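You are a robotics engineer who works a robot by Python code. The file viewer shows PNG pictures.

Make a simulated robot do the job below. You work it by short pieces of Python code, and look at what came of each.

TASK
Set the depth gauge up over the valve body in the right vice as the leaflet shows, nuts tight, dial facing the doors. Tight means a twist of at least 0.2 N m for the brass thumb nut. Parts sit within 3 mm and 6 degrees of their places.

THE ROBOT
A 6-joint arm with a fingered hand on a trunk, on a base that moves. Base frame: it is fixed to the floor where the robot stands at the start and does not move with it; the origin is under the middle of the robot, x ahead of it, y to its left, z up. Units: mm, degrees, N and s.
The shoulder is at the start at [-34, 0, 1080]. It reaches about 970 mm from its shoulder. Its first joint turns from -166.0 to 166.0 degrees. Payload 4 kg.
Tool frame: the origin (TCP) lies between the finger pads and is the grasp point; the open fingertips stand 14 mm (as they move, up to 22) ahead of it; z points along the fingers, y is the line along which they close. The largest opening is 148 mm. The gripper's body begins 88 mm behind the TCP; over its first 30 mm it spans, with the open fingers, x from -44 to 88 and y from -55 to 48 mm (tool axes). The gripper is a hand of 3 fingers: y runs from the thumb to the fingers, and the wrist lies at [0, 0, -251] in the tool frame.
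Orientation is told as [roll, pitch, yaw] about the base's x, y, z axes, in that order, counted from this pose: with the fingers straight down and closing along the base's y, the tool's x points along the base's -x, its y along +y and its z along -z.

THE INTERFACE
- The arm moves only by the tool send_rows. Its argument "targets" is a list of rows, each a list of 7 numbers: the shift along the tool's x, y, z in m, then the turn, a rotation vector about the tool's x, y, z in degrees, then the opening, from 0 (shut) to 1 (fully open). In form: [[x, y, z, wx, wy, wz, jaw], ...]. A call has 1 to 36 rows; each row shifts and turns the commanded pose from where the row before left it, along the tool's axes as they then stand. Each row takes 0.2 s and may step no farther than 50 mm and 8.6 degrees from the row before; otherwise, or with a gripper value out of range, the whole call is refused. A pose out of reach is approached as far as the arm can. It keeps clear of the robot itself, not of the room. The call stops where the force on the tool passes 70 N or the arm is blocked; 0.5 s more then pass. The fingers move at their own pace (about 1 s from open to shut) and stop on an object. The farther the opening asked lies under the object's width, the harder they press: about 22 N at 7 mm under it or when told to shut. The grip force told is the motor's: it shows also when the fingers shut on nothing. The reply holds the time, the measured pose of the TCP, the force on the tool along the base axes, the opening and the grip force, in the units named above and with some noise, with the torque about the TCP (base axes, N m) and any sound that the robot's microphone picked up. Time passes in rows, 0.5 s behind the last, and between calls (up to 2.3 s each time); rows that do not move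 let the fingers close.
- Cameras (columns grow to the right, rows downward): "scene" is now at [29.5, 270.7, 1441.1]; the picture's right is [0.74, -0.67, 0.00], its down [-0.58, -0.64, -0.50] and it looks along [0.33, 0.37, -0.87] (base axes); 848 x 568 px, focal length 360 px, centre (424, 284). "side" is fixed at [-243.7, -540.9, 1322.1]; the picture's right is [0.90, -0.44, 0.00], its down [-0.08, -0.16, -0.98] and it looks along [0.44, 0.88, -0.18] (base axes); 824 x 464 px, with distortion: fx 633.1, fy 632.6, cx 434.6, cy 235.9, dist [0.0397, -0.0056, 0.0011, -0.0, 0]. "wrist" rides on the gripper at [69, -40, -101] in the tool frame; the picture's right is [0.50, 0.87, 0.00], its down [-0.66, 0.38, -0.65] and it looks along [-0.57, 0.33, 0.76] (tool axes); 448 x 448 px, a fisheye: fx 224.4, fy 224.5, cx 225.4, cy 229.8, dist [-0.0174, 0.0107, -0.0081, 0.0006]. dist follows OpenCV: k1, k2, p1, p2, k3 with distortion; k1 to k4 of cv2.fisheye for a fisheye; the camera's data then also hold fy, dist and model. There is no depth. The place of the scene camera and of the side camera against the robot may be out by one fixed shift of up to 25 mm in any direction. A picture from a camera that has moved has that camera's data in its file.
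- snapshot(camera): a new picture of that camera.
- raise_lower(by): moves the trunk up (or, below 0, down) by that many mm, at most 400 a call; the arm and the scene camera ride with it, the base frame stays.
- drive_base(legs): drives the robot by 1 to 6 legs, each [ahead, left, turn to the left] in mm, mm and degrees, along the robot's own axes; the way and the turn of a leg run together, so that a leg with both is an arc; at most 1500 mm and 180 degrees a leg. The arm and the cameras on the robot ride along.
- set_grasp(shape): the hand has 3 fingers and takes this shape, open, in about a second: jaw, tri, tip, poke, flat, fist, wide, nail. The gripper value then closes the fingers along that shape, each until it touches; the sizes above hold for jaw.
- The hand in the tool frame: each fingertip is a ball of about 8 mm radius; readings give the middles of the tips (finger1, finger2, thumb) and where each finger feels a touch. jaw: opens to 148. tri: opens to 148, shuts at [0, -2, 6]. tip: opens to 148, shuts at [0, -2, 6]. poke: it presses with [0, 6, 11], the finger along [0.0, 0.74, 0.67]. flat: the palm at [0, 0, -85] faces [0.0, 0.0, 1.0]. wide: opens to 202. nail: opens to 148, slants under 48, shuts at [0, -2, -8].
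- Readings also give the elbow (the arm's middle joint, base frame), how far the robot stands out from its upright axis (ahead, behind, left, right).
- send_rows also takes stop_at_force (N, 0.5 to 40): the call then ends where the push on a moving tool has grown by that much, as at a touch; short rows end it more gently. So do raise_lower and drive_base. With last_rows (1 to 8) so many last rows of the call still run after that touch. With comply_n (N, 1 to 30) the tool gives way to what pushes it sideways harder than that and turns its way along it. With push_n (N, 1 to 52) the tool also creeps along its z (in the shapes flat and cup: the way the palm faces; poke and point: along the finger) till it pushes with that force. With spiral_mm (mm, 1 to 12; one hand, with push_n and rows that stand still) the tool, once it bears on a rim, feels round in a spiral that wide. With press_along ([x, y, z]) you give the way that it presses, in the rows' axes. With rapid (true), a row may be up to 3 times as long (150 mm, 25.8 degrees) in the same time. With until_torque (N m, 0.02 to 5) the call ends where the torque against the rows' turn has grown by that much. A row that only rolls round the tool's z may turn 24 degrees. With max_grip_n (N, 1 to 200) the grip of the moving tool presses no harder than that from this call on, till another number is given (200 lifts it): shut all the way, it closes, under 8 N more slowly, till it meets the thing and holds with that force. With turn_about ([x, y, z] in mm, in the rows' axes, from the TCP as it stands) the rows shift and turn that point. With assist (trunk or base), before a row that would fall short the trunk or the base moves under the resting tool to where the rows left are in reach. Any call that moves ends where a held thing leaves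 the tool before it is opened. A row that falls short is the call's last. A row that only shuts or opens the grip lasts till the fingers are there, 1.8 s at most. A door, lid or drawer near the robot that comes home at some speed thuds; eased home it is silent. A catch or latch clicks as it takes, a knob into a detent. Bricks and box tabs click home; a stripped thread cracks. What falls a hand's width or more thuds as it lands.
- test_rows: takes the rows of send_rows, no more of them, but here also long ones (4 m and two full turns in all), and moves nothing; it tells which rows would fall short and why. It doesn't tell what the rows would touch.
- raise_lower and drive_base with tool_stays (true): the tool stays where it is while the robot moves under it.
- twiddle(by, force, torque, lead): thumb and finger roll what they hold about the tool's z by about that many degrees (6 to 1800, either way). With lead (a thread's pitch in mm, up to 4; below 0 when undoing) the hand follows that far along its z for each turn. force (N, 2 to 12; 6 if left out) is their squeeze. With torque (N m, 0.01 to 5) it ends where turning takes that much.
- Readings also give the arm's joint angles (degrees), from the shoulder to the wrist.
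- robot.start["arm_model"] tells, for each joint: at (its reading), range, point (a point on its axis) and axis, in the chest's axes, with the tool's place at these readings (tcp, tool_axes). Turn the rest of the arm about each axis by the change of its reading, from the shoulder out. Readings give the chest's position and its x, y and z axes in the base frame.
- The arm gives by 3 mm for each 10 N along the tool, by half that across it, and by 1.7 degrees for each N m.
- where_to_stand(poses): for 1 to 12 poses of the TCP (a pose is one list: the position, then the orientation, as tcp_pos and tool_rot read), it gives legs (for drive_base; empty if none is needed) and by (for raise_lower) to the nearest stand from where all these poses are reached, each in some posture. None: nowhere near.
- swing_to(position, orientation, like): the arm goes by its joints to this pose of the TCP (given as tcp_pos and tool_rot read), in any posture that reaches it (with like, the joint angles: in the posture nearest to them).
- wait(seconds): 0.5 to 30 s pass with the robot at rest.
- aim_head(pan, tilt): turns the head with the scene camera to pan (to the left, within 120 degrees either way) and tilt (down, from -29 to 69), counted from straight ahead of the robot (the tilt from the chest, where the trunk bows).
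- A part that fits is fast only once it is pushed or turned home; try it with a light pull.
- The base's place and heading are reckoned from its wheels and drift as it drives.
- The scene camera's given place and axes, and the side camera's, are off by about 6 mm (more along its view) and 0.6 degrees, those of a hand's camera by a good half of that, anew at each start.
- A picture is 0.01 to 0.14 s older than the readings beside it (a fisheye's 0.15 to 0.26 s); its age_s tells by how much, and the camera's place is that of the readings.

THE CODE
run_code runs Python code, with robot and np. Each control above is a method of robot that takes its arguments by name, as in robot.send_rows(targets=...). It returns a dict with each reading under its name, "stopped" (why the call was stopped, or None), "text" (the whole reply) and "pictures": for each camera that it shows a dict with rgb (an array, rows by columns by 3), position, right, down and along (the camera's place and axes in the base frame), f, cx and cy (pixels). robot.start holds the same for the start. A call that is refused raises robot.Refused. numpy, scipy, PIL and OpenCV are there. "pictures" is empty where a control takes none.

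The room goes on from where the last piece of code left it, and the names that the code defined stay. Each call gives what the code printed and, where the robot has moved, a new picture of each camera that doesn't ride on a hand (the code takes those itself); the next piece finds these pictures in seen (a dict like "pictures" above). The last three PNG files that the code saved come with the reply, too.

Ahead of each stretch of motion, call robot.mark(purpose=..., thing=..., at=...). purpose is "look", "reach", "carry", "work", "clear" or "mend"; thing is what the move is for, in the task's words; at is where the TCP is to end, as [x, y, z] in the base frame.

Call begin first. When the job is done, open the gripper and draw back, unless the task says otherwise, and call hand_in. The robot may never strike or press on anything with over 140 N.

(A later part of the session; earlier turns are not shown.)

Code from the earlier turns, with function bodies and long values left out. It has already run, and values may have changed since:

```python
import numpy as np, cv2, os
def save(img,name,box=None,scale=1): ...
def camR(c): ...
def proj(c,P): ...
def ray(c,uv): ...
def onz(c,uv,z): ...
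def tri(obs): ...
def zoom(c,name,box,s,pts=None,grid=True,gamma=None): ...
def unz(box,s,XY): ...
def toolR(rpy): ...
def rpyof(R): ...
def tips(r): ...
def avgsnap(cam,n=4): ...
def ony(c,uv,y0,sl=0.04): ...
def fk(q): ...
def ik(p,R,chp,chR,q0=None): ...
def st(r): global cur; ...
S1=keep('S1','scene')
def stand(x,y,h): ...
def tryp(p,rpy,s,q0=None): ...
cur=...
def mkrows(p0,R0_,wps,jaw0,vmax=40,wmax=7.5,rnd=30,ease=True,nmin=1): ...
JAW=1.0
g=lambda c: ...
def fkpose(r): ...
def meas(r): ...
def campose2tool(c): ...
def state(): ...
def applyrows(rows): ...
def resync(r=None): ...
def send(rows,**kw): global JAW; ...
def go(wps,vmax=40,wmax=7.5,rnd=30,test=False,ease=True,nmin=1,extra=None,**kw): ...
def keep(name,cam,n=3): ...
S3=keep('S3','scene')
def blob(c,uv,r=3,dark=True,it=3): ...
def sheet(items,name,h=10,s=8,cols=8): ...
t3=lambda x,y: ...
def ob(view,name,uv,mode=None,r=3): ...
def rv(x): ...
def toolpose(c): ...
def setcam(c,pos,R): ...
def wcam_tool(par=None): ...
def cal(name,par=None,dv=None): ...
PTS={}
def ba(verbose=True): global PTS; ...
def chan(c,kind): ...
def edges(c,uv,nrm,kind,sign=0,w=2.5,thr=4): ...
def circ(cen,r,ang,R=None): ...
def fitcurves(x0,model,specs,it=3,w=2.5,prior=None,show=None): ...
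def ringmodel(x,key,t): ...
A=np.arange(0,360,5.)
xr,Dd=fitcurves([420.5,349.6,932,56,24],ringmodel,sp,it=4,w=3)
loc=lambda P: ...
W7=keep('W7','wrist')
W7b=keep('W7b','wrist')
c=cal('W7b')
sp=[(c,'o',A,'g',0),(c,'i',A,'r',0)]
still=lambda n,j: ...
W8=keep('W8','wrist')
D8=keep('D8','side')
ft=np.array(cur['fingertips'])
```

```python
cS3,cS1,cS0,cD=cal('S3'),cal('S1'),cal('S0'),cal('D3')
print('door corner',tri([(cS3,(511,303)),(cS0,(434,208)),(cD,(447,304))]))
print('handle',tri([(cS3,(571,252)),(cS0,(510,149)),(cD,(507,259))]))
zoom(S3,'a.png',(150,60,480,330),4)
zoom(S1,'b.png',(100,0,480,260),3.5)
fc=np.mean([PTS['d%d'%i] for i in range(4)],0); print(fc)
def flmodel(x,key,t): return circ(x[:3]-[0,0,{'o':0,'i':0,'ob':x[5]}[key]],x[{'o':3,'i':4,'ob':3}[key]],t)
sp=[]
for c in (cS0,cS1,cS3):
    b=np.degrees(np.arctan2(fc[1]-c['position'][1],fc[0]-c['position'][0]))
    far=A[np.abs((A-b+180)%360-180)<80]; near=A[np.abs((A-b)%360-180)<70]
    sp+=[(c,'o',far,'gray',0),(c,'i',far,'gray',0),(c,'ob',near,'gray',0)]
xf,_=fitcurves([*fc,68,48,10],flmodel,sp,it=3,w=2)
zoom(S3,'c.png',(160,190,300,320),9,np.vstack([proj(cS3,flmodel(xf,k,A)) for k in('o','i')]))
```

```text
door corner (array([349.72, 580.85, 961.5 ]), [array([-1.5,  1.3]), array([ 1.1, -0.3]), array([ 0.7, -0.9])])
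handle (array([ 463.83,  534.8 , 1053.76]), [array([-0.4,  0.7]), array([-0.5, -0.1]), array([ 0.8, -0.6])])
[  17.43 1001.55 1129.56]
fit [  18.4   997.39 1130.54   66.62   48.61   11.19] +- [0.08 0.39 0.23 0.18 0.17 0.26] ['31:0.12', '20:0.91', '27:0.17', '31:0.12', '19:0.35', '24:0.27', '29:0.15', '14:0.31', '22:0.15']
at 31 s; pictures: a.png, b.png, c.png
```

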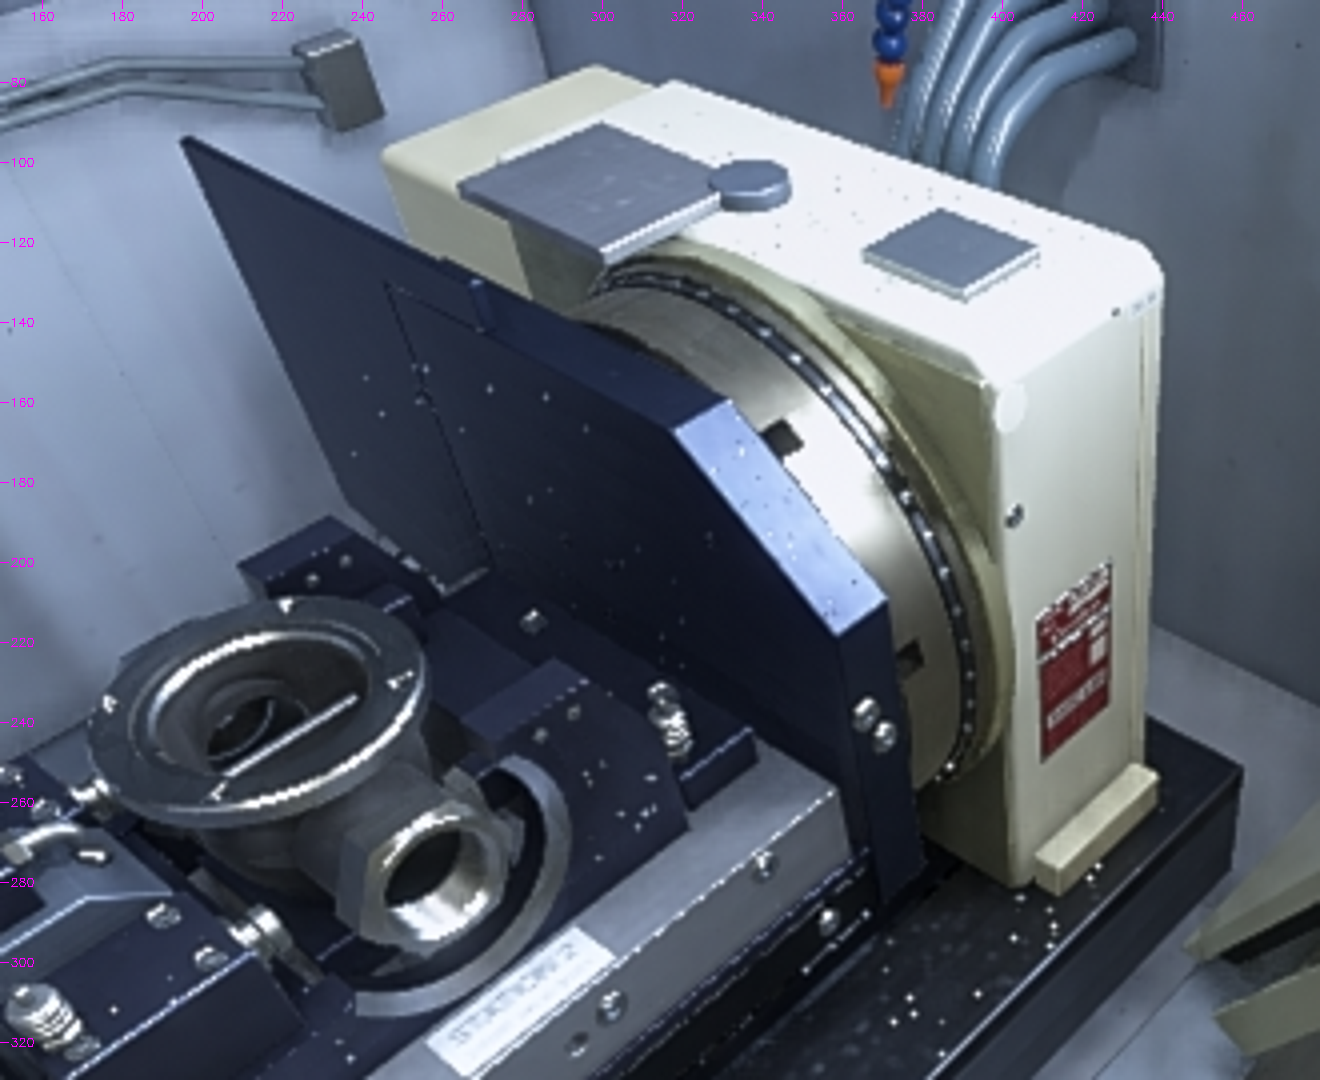

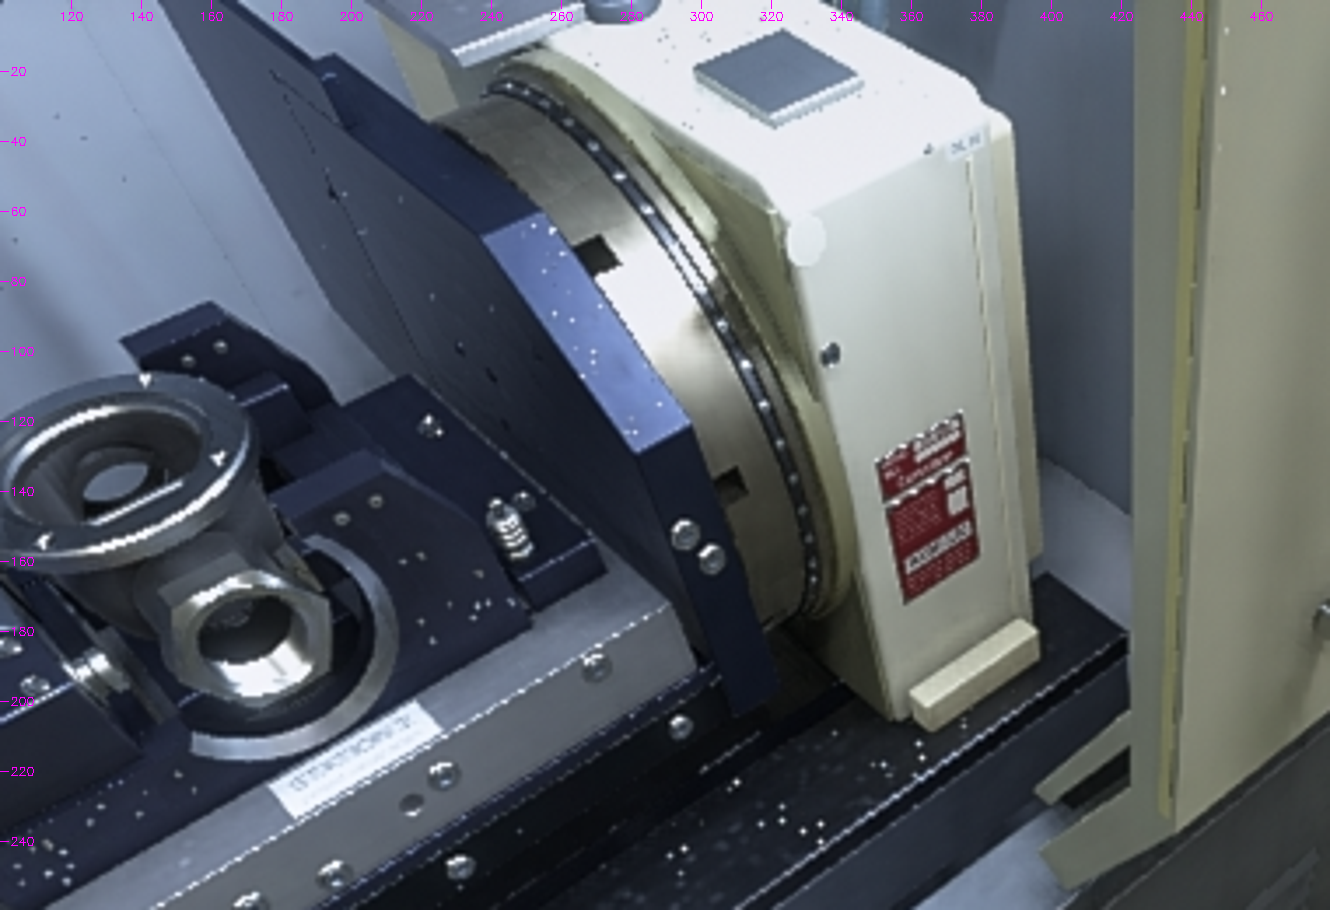

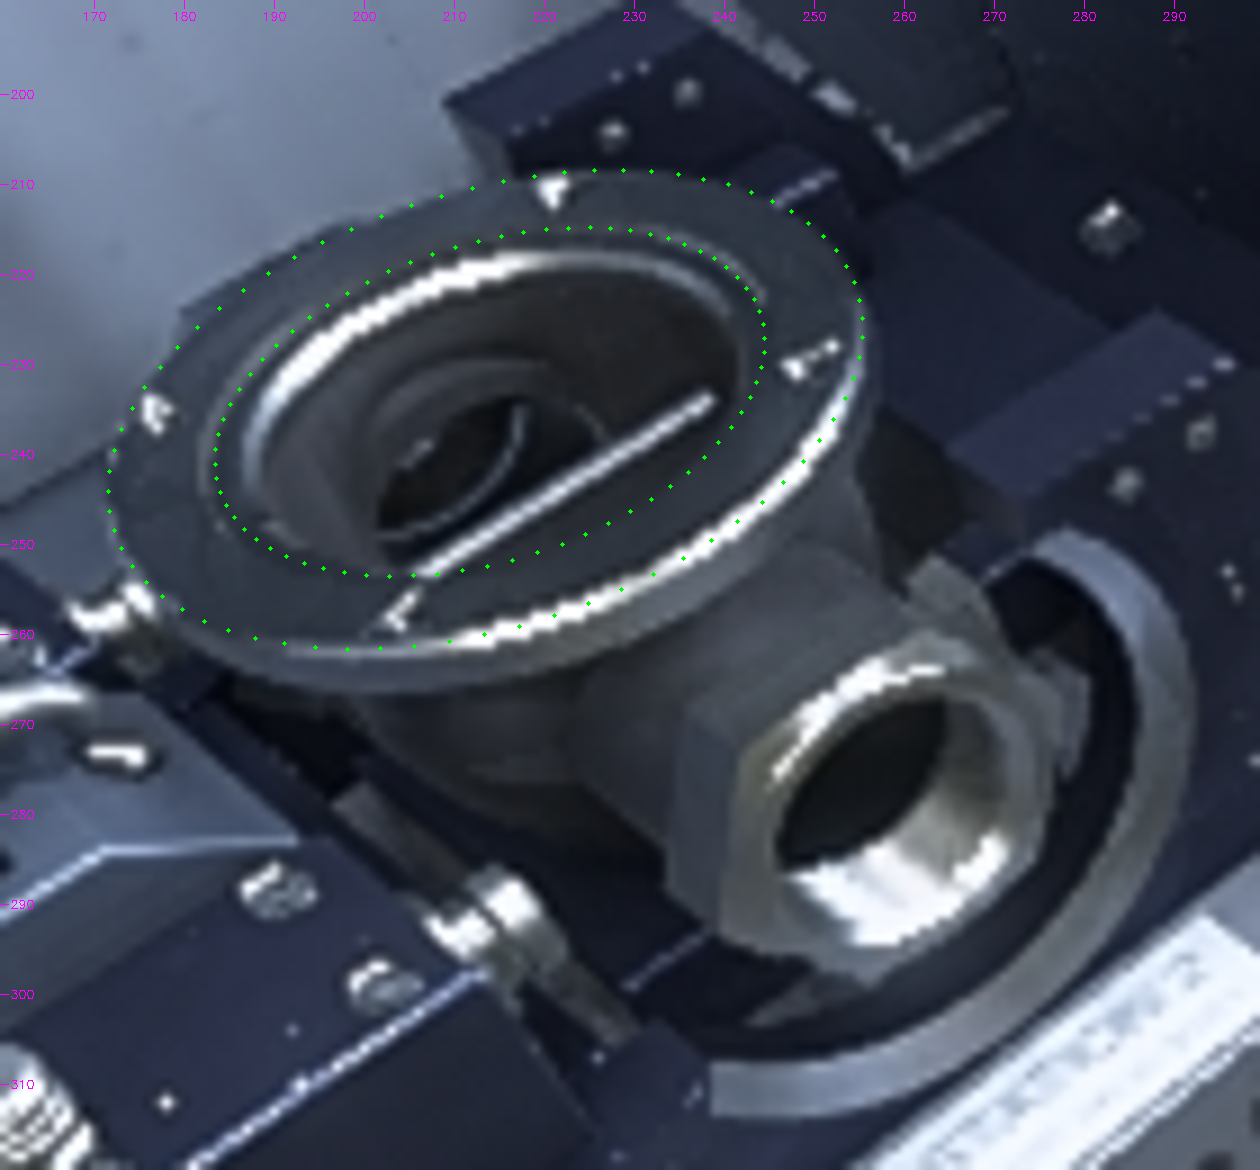

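```python
robot.mark(purpose='carry',thing='red ring',at=[18,998,1142])
go([([419.4,349.2,990],None),([400,355,1080],None)],vmax=22,extra=still(1,JAW))
W9=keep('W9','wrist'); D9=keep('D9','side')
def ringtool(x,key,t):
    R=rv([x[3],x[4],0])@rv([0,0,x[5]])
    if key in'oi': return circ(x[:3],{'o':57.47,'i':25.9}[key],t,R)
    sx={'pN':43,'pF':-43,'tN':43,'tF':-43}[key]; dz,r={'p':(-30,8),'t':(-56,2.6)}[key[0]]
    return circ(x[:3]+R@[sx,0,dz],r,t,R)
def fitring(W,x0):
    c=setcam(W,*(lambda k:(k['position'],camR(k)))(wcam_tool()))
    Ao=A[(np.abs((A-30+180)%360-180)>14)&(np.abs((A+90+180)%360-180)>14)&(np.abs((A-172+180)%360-180)>14)]
    Ai=A[np.abs((A-70+180)%360-180)>40]
    A2=np.arange(0,360,15.)
    sp=[(c,'o',Ao,'rg',0),(c,'i',Ai,'r',0),(c,'pN',A2[(A2>30)&(A2<250)],'g',0),(c,'tN',A2[(A2>30)&(A2<200)],'g',0),(c,'pF',A2[(A2>250)|(A2<50)],'g',0)]
    x,_=fitcurves(x0,ringtool,sp,it=4,w=3)
    pts=np.vstack([proj(c,ringtool(x,k,A if k in'oi' else A2*1.)) for k in('o','i','pN','pF','tN','tF')])
    return x,pts
x8,p8=fitring(W8,[-0.8,0.7,1.5,0,0,0]); x9,p9=fitring(W9,x8)
zoom(W9,'a.png',(110,100,350,340),5.5,p9)
u=proj(cal('D9'),[cur['tcp_pos']])[0]; zoom(D9,'b.png',(int(u[0])-55,int(u[1])-45,int(u[0])+55,int(u[1])+45),12)
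```

```text
clock: 32.9 | stopped: None | tcp_pos: [400.7, 354.6, 1080.9] | tool_rot: [0.2, 0.0, 3.1] | force: [0.2, 0.3, -3.5] | ft_torque: [0.07, -0.03, 0.02] | width: 113.3 | gripper_force: 21.6 | fingertips: [[54.7, 31.8, 6.6], [-51.0, 29.7, 7.8], [0.5, -64.6, 7.0]] | joint angles: [91.1, 9.1, 0.0, 122.8, 5.3, 48.3, -101.6]
   touch : [[51.7, 28.8, 6.6], [-47.0, 27.1, 7.6], [1.2, -59.8, 5.5]]
   joints allow a turn about the tool's z of : [270.0, -70.0]
   cmd [ 400.  355. 1080.] [0.1  0.15 3.08] meas-cmd [ 0.7 -0.4  0.9]
fit [0.07 0.21 1.33 0.19 0.07 0.22] +- [0.05 0.04 0.06 0.06 0.04 0.11] ['55:0.17', '49:0.17', '12:0.16', '11:0.29', '10:0.23']
fit [ 0.28 -0.14  1.65 -0.04  0.03  0.09] +- [0.05 0.04 0.06 0.06 0.05 0.1 ] ['56:0.12', '43:0.12', '11:0.69', '11:0.24', '10:0.19']
at 33 s; pictures: scene, side, a.png, b.png
```

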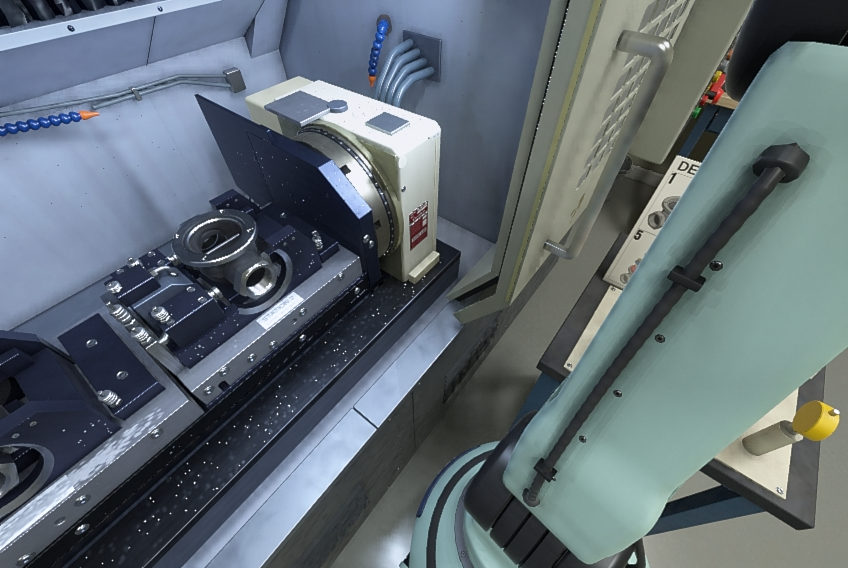

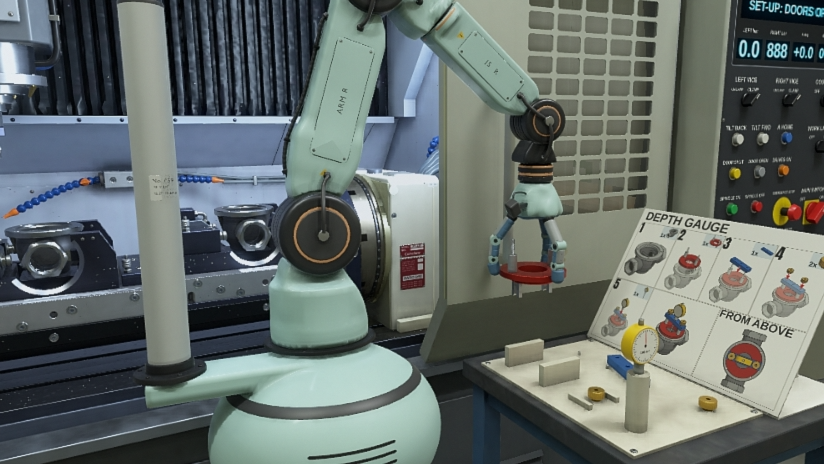

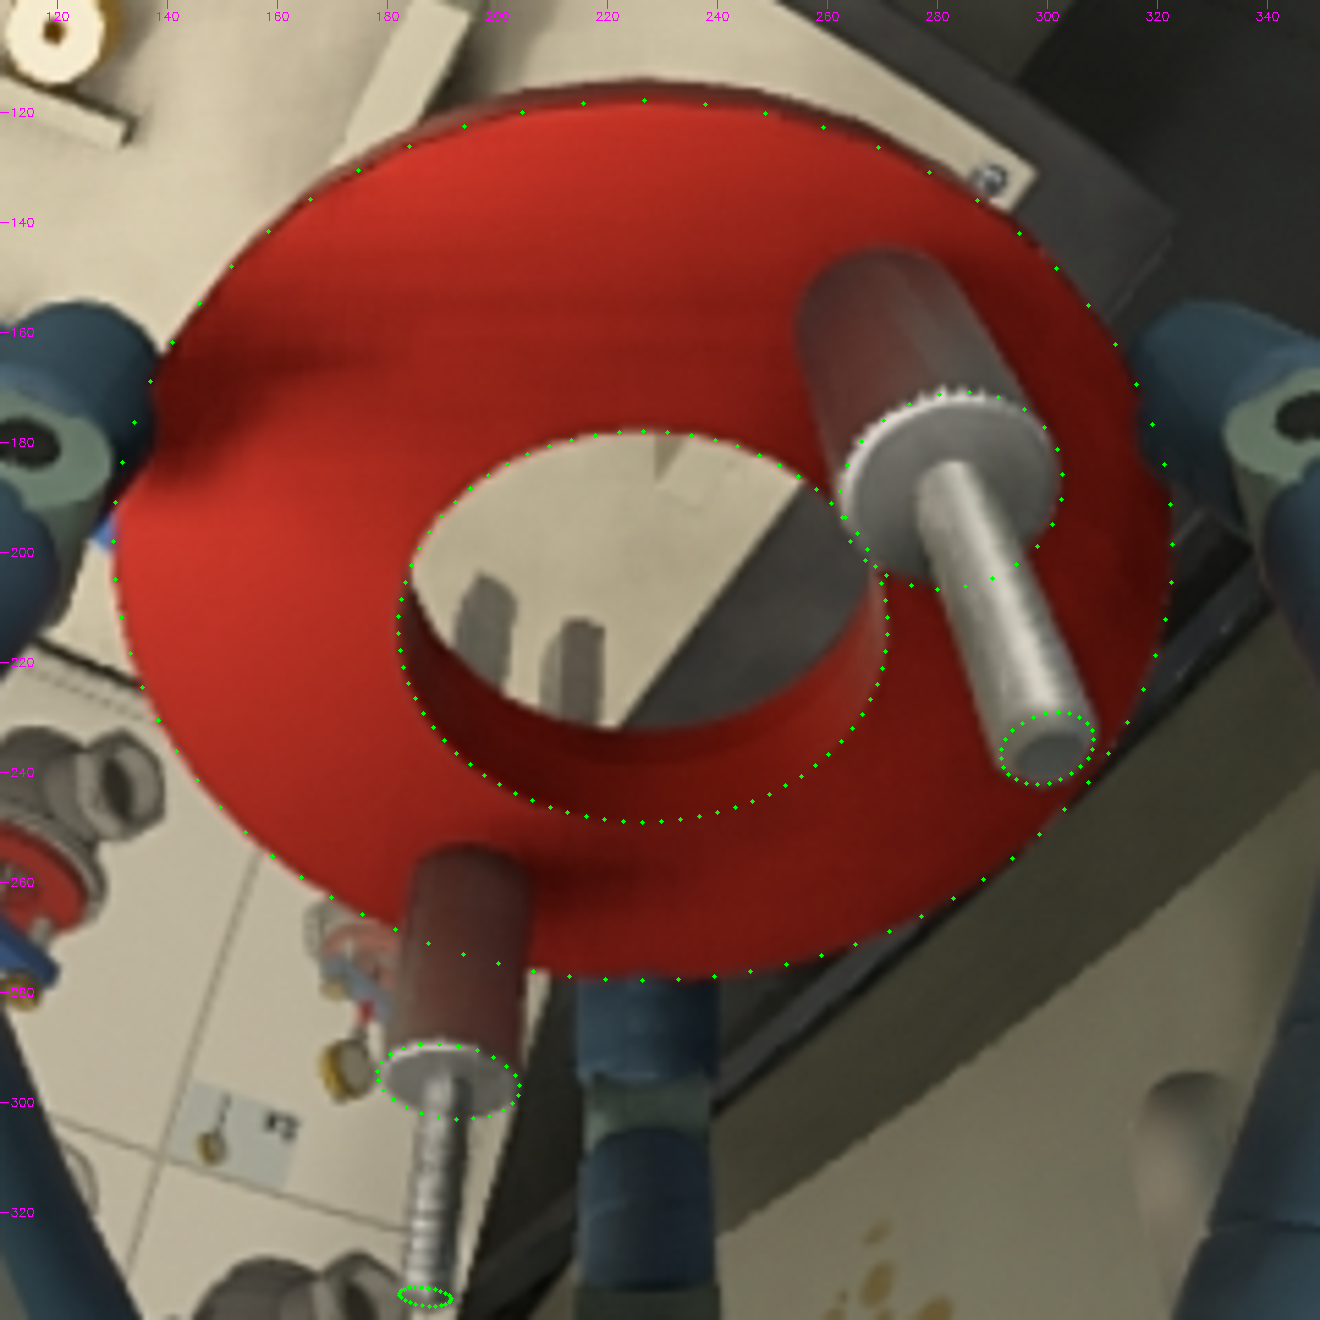

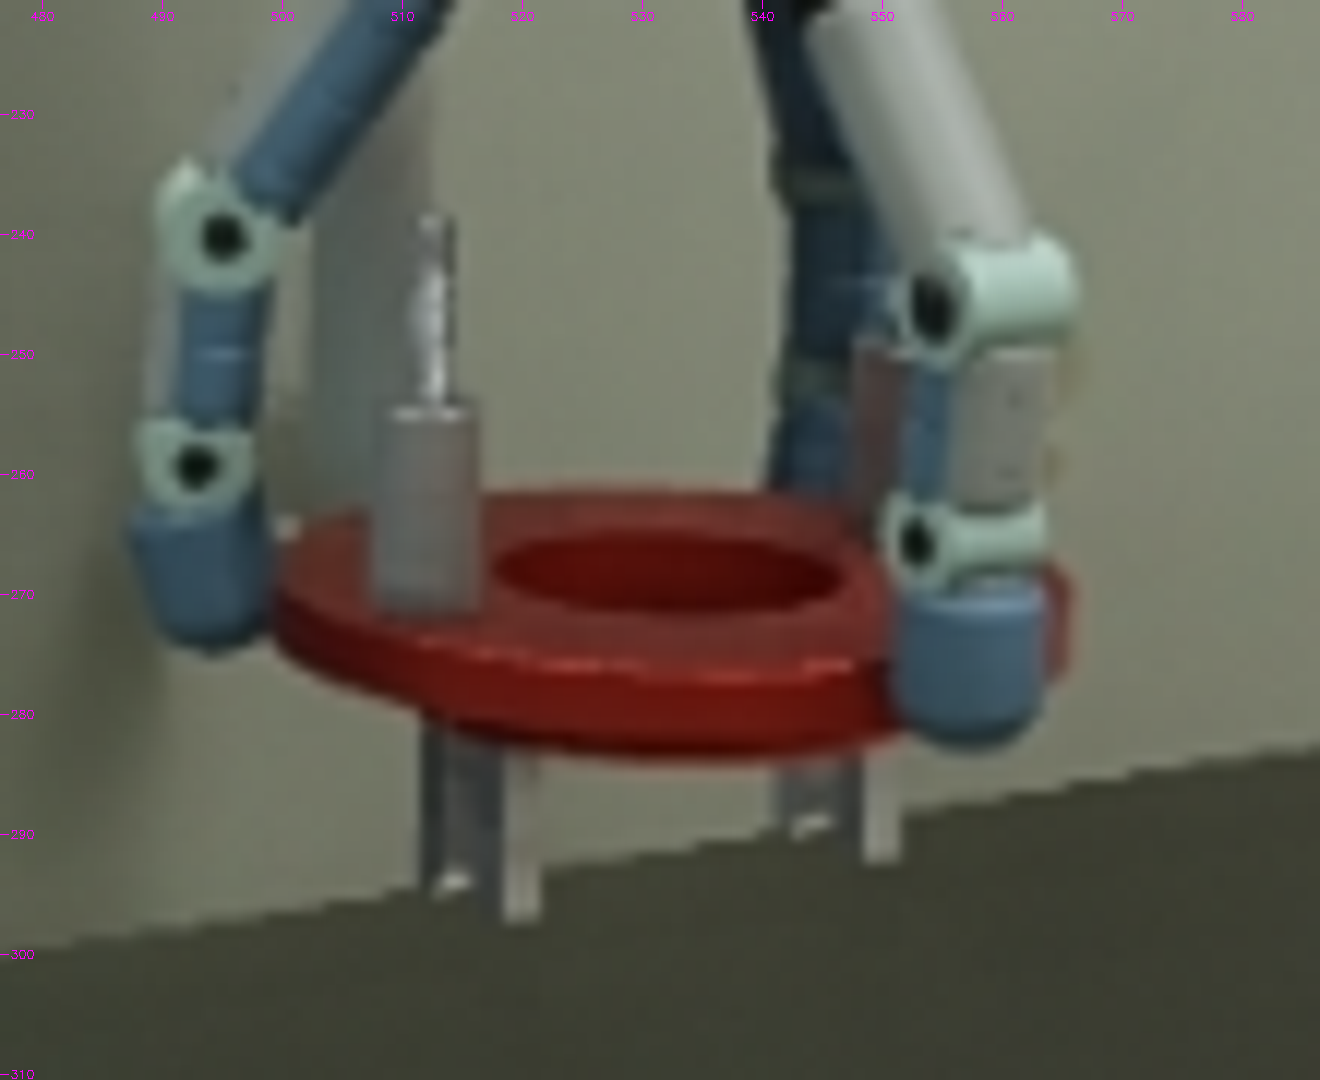

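```python
wps=[([335,405,1200],None),([215,520,1245],None),([85,690,1245],None),([30,880,1225],[0,0,3.3])]
r=go(wps,vmax=42,rnd=70,test=True)
```

```text
20 would fall short: row 6, 7, 8, 9, 10, 11, 12, 13, 14, 15 (row 6: the arm would meet the robot's body; short by 6.0 mm and 0.0 degrees; another posture of the arm reaches the last pose; with assist the robot looks for a place from which the rows are in reach)
fingertips at the last pose, as now bent (base frame): [[-26.0, 908.0, 1217.0], [80.0, 913.0, 1216.0], [35.0, 815.0, 1217.0]]
at 33 s; pictures: scene, side
```

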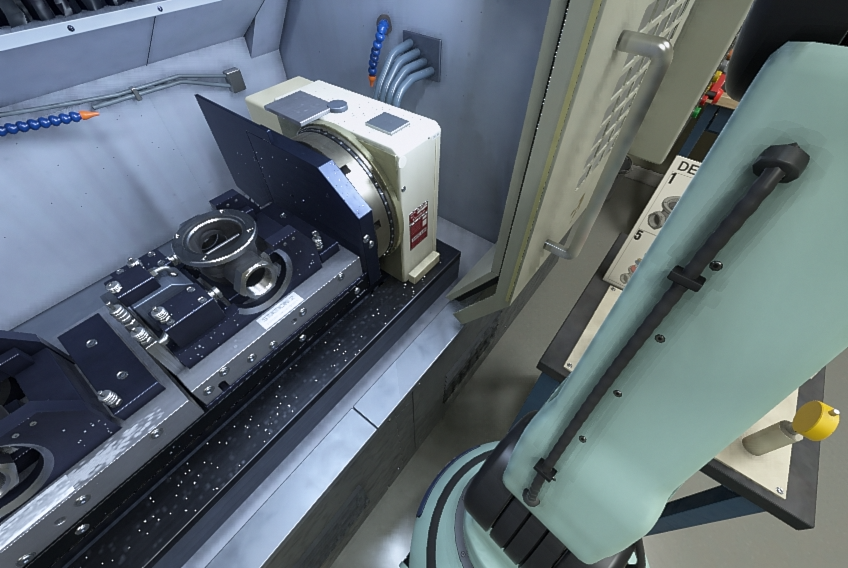

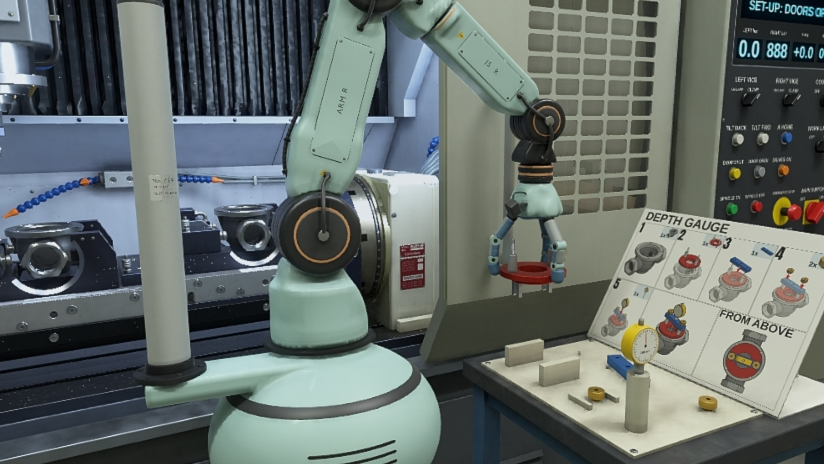

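```python
SH=np.array([22.5,377])
def pol(r,b,z): return [SH[0]+r*np.cos(np.radians(b)),SH[1]+r*np.sin(np.radians(b)),z]
def tst(wps,**k):
    p,R=state(); W=[]
    for w in wps:
        Rw=w[1] if (w[1] is not None and np.shape(w[1])==(3,3)) else (toolR(w[1]) if w[1] is not None else (W[-1][1] if W else R))
        W.append((w[0],Rw,JAW))
    rows=mkrows(p,R,W,JAW,k.get('vmax',42),k.get('wmax',7.5),k.get('rnd',70))
    r=robot.test_rows(targets=rows[:36]); return len(rows),r['text'].split('\n')[0][:230]
for rr in (250,265,280):
    for z in (1060,1100,1150,1200):
        wps=[(pol(rr+30,10,z),None),(pol(rr,32,z),None),(pol(rr+20,58,z+20),None),(pol(380,80,1200),None),([30,880,1225],None)]
        print(rr,z,tst(wps))
```

```text
250 1060 (19, 'every row is in reach')
250 1100 (19, 'every row is in reach')
250 1150 (19, "would fall short: row 7, 8, 9, 10, 11, 12, 13, 14, 15, 16, 17, 18, 19 (row 7: the arm would meet the robot's body; short by 35.0 mm and 0.0 degrees; another posture of the arm reaches the last pose; with assist the robot looks for")
250 1200 (19, "would fall short: row 6, 7, 8, 9, 10, 11, 12, 13, 14, 15, 16, 17, 18, 19 (row 6: the arm would meet the robot's body; short by 26.0 mm and 0.0 degrees; another posture of the arm reaches the last pose; with assist the robot looks ")
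265 1060 (19, 'every row is in reach')
265 1100 (18, 'every row is in reach')
265 1150 (18, "would fall short: row 9, 10, 11, 12, 13, 14 (row 9: the arm would meet the robot's body; short by 39.0 mm and 0.0 degrees; another posture of the arm reaches the last pose; with assist the robot looks for a place from which the ro")
265 1200 (19, "would fall short: row 7, 8, 9, 10, 11, 12, 13, 14, 15, 16, 17, 18, 19 (row 7: the arm would meet the robot's body; short by 32.0 mm and 0.0 degrees; another posture of the arm reaches the last pose; with assist the robot looks for")
280 1060 (19, 'every row is in reach')
280 1100 (18, 'every row is in reach')
280 1150 (18, 'every row is in reach')
280 1200 (19, "would fall short: row 9, 10, 11, 12, 13, 14, 15, 16 (row 9: the arm would meet the robot's body; short by 6.0 mm and 0.0 degrees; another posture of the arm reaches the last pose; with assist the robot looks for a place from which")
at 33 s; pictures: scene, side
```

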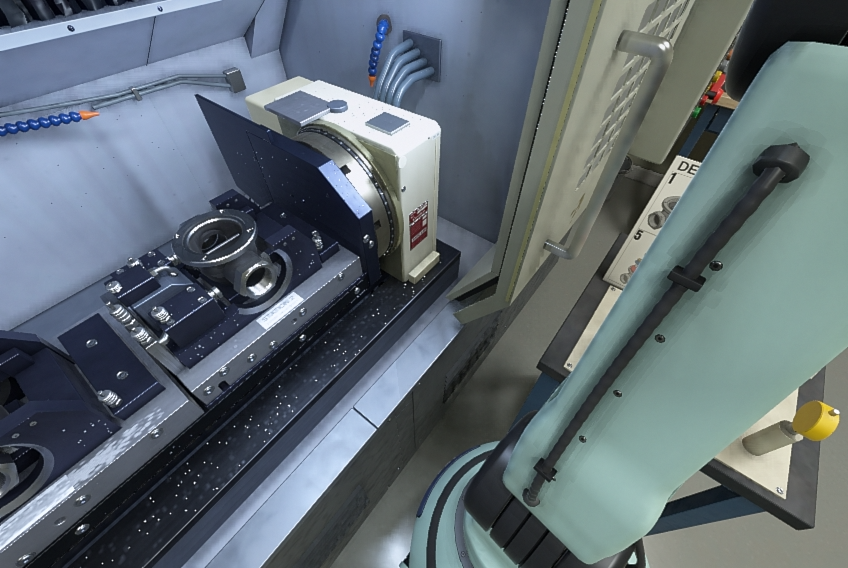

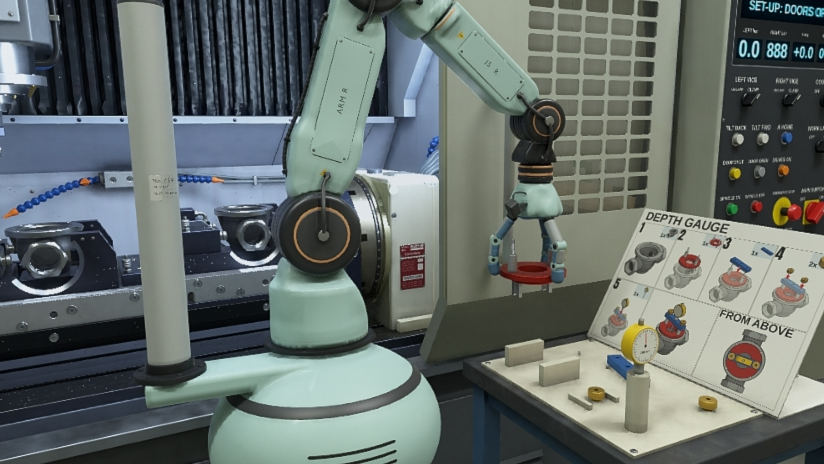

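```python
def vline(obs):
    A_=[];b_=[]
    for c,uv in obs:
        d=ray(c,uv); n=np.array([-d[1],d[0]]); n/=np.linalg.norm(n); A_.append(n); b_.append(n@c['position'][:2])
    return np.linalg.lstsq(np.array(A_),np.array(b_),rcond=None)[0]
pts=[]
for xy in [(350,581),(345,657)]:
    pts.append(proj(cS3,[[*xy,z] for z in range(960,1500,30)]))
zoom(S3,'a.png',(440,0,680,340),4,np.vstack(pts))
zoom(S1,'b.png',(380,0,560,280),4,np.vstack([proj(cS1,[[*xy,z] for z in range(960,1500,30)]) for xy in [(350,581),(345,657)]]))
```

```text
at 33 s; pictures: a.png, b.png
```

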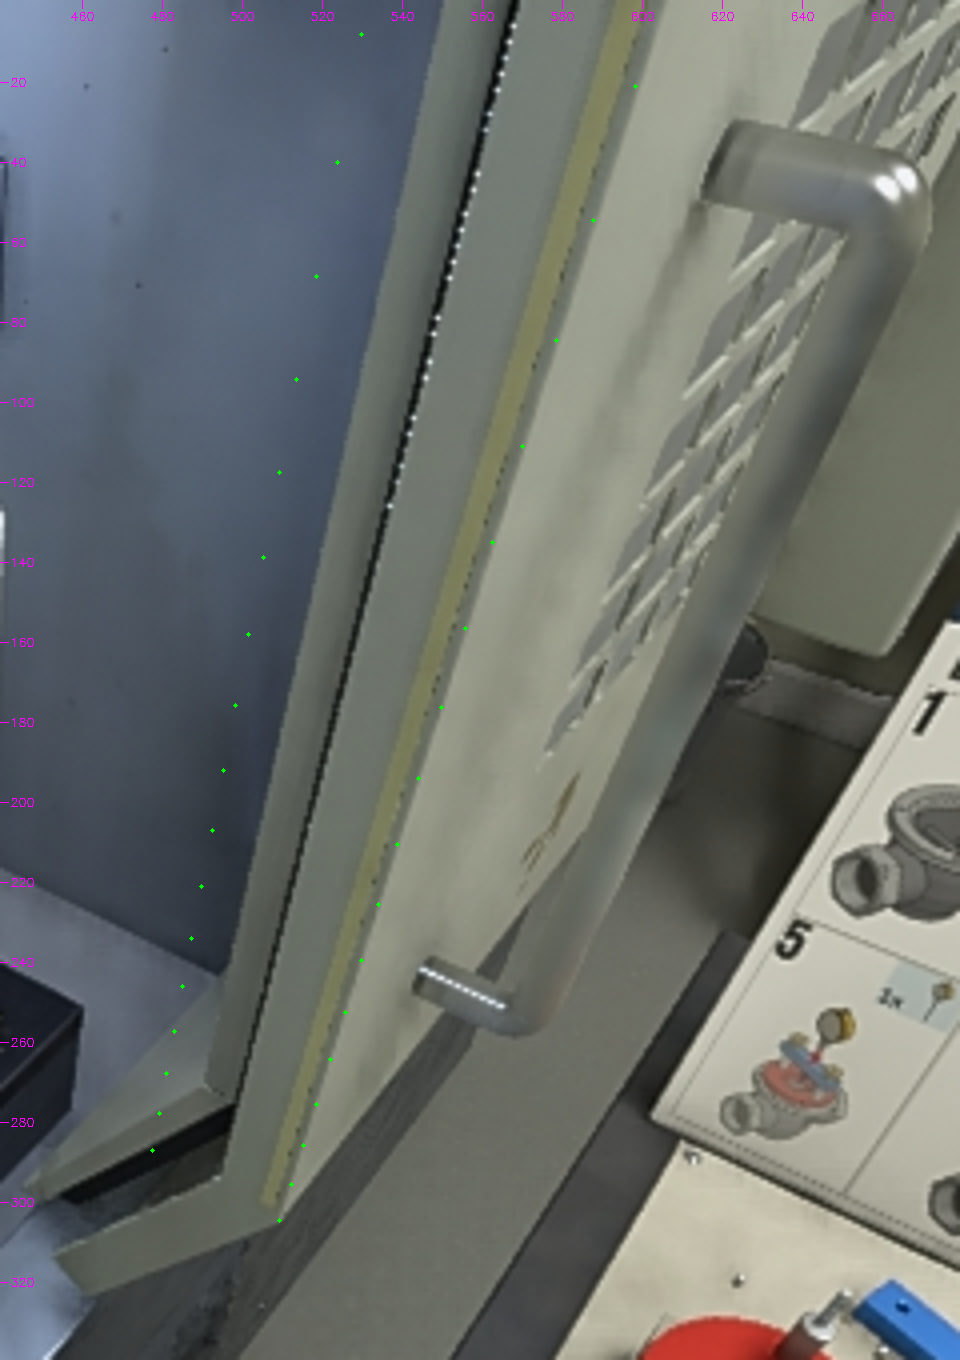

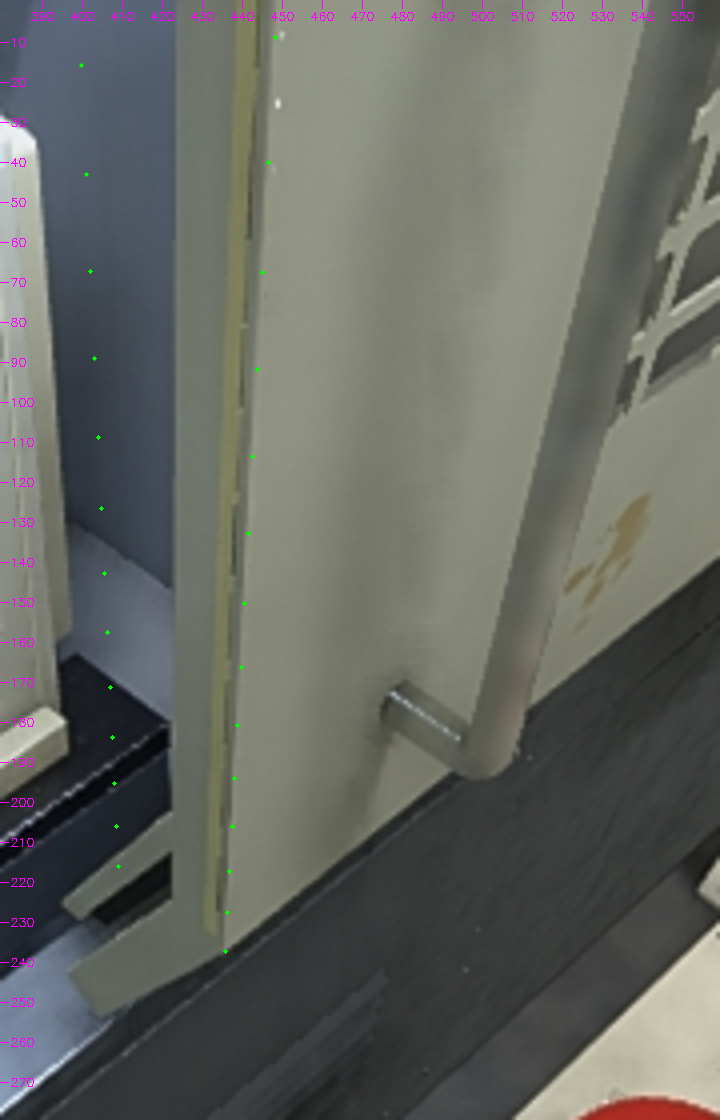

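```python
def via(z=1085): return [(pol(290,10,z),None),(pol(255,32,z),None),(pol(280,58,z+20),None),(pol(370,80,1190),None)]
wps=via()+[([28,890,1222],[0,0,3.3])]
print(tst(wps,vmax=38))
go(wps,vmax=38,rnd=70,extra=still(2,JAW))
W10=keep('W10','wrist'); S10=keep('S10','scene'); D10=keep('D10','side')
save(W10['rgb'],'a.png',None,3)
zoom(S10,'b.png',(140,130,380,330),5.5)
```

```text
(21, 'every row is in reach')
clock: 37.8 | stopped: None | tcp_pos: [30.2, 890.3, 1221.4] | tool_rot: [0.2, 0.0, 3.1] | force: [-0.1, 0.9, -3.8] | ft_torque: [0.01, 0.0, -0.03] | width: 112.9 | gripper_force: 22.0 | fingertips: [[54.7, 31.8, 6.6], [-51.9, 28.6, 8.1], [0.5, -64.6, 7.0]] | joint angles: [-3.2, 16.7, 0.0, 81.5, -0.2, 77.8, -3.7]
   mean force : [-0.15, 0.29, -4.33]
   touch : [[50.8, 27.4, 7.3], [-49.2, 27.4, 7.1], [0.8, -60.0, 5.5]]
   joints allow a turn about the tool's z of : [170.0, -160.0]
   cmd [  28.  890. 1222.] [0.  0.  3.3] meas-cmd [ 2.2  0.3 -0.6]
at 38 s; pictures: scene, side, a.png, b.png
```

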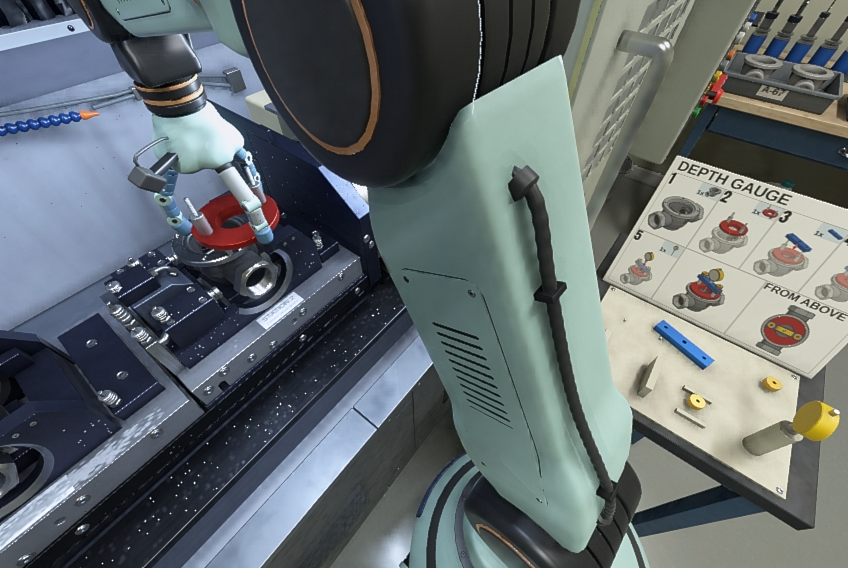

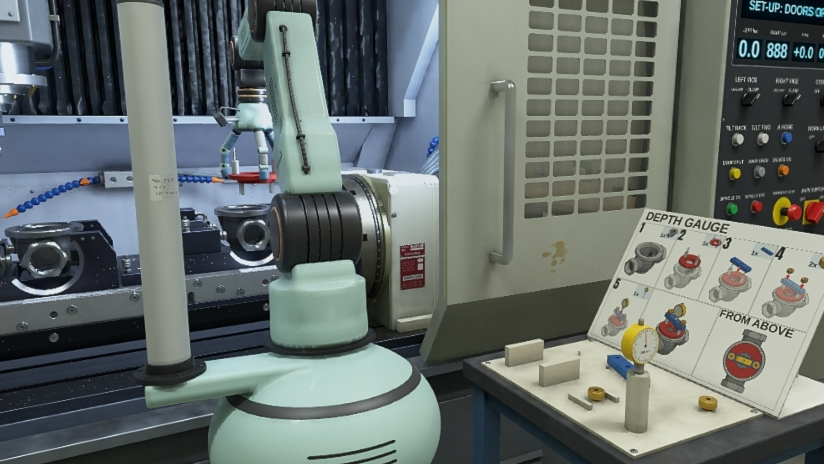

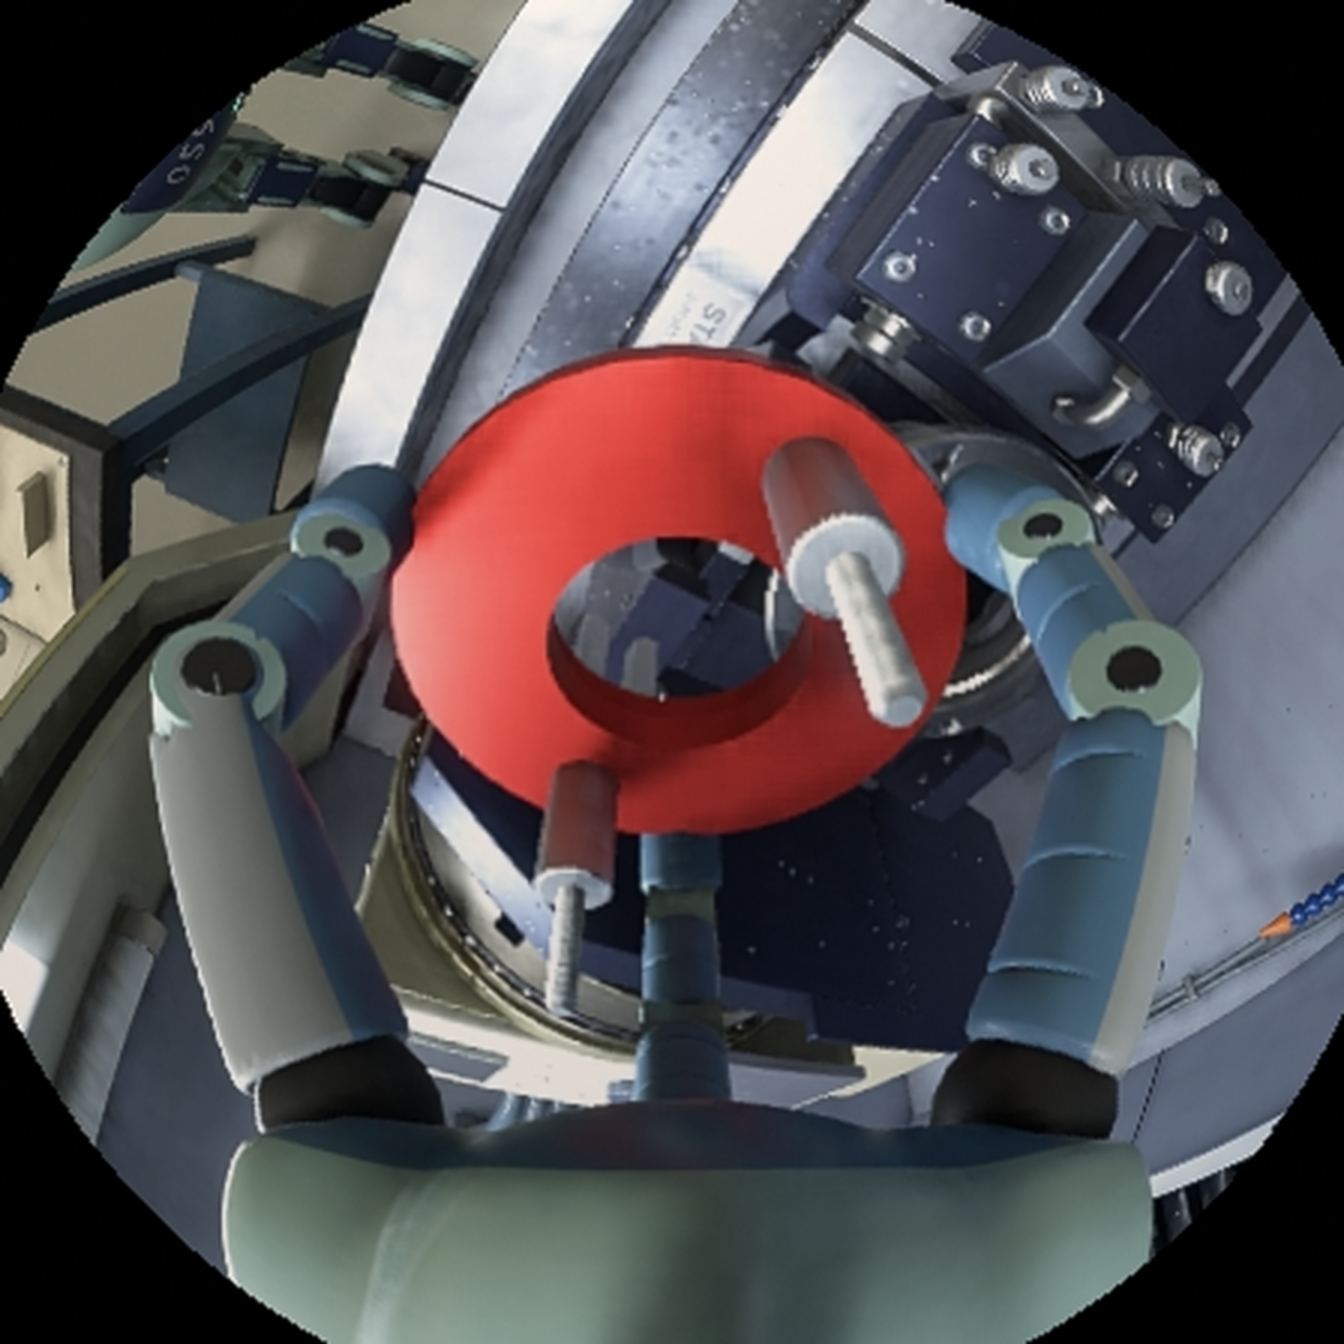

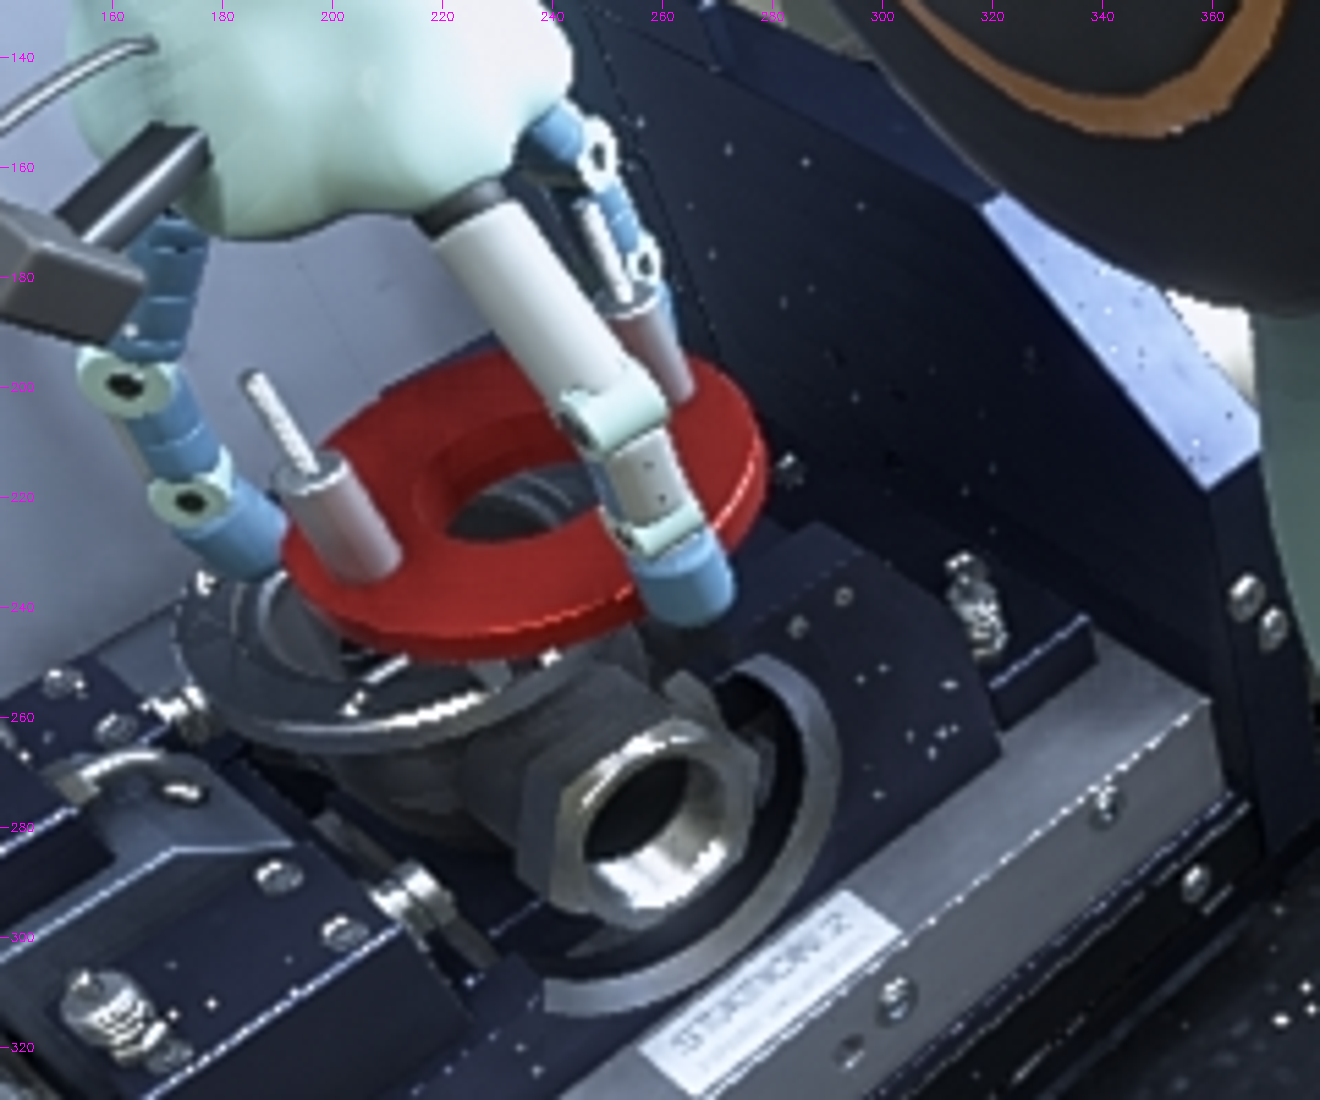

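```python
go([([16,997,1206],[0,0,3.3])],vmax=30,extra=still(2,JAW))
W11=keep('W11','wrist'); S11=keep('S11','scene'); D11=keep('D11','side')
c=cal('W11')
zoom(W11,'a.png',(110,40,370,300),5,np.vstack([proj(c,flmodel(xf,k,A)) for k in('o','i')]))
zoom(S11,'b.png',(140,130,300,300),7)
zoom(W11,'c.png',(175,165,280,245),12)
```

```text
clock: 39.6 | stopped: None | tcp_pos: [17.7, 995.8, 1205.8] | tool_rot: [0.2, 0.0, 3.1] | force: [-0.2, -0.6, -3.8] | ft_torque: [0.01, 0.04, 0.02] | width: 112.9 | gripper_force: 21.8 | fingertips: [[54.7, 31.8, 6.6], [-51.9, 28.6, 8.1], [0.5, -64.6, 7.0]] | joint angles: [-4.5, 36.9, 0.0, 51.0, -0.2, 88.1, -2.5]
   mean force : [0.36, 0.11, -3.9]
   touch : [[51.5, 27.9, 7.4], [-47.6, 27.3, 8.5], [0.7, -59.8, 5.1]]
   joints allow a turn about the tool's z of : [170.0, -170.0]
   cmd [  16.  997. 1206.] [0.  0.  3.3] meas-cmd [ 1.7 -1.2 -0.2]
at 40 s; pictures: scene, side, a.png, b.png, c.png
```

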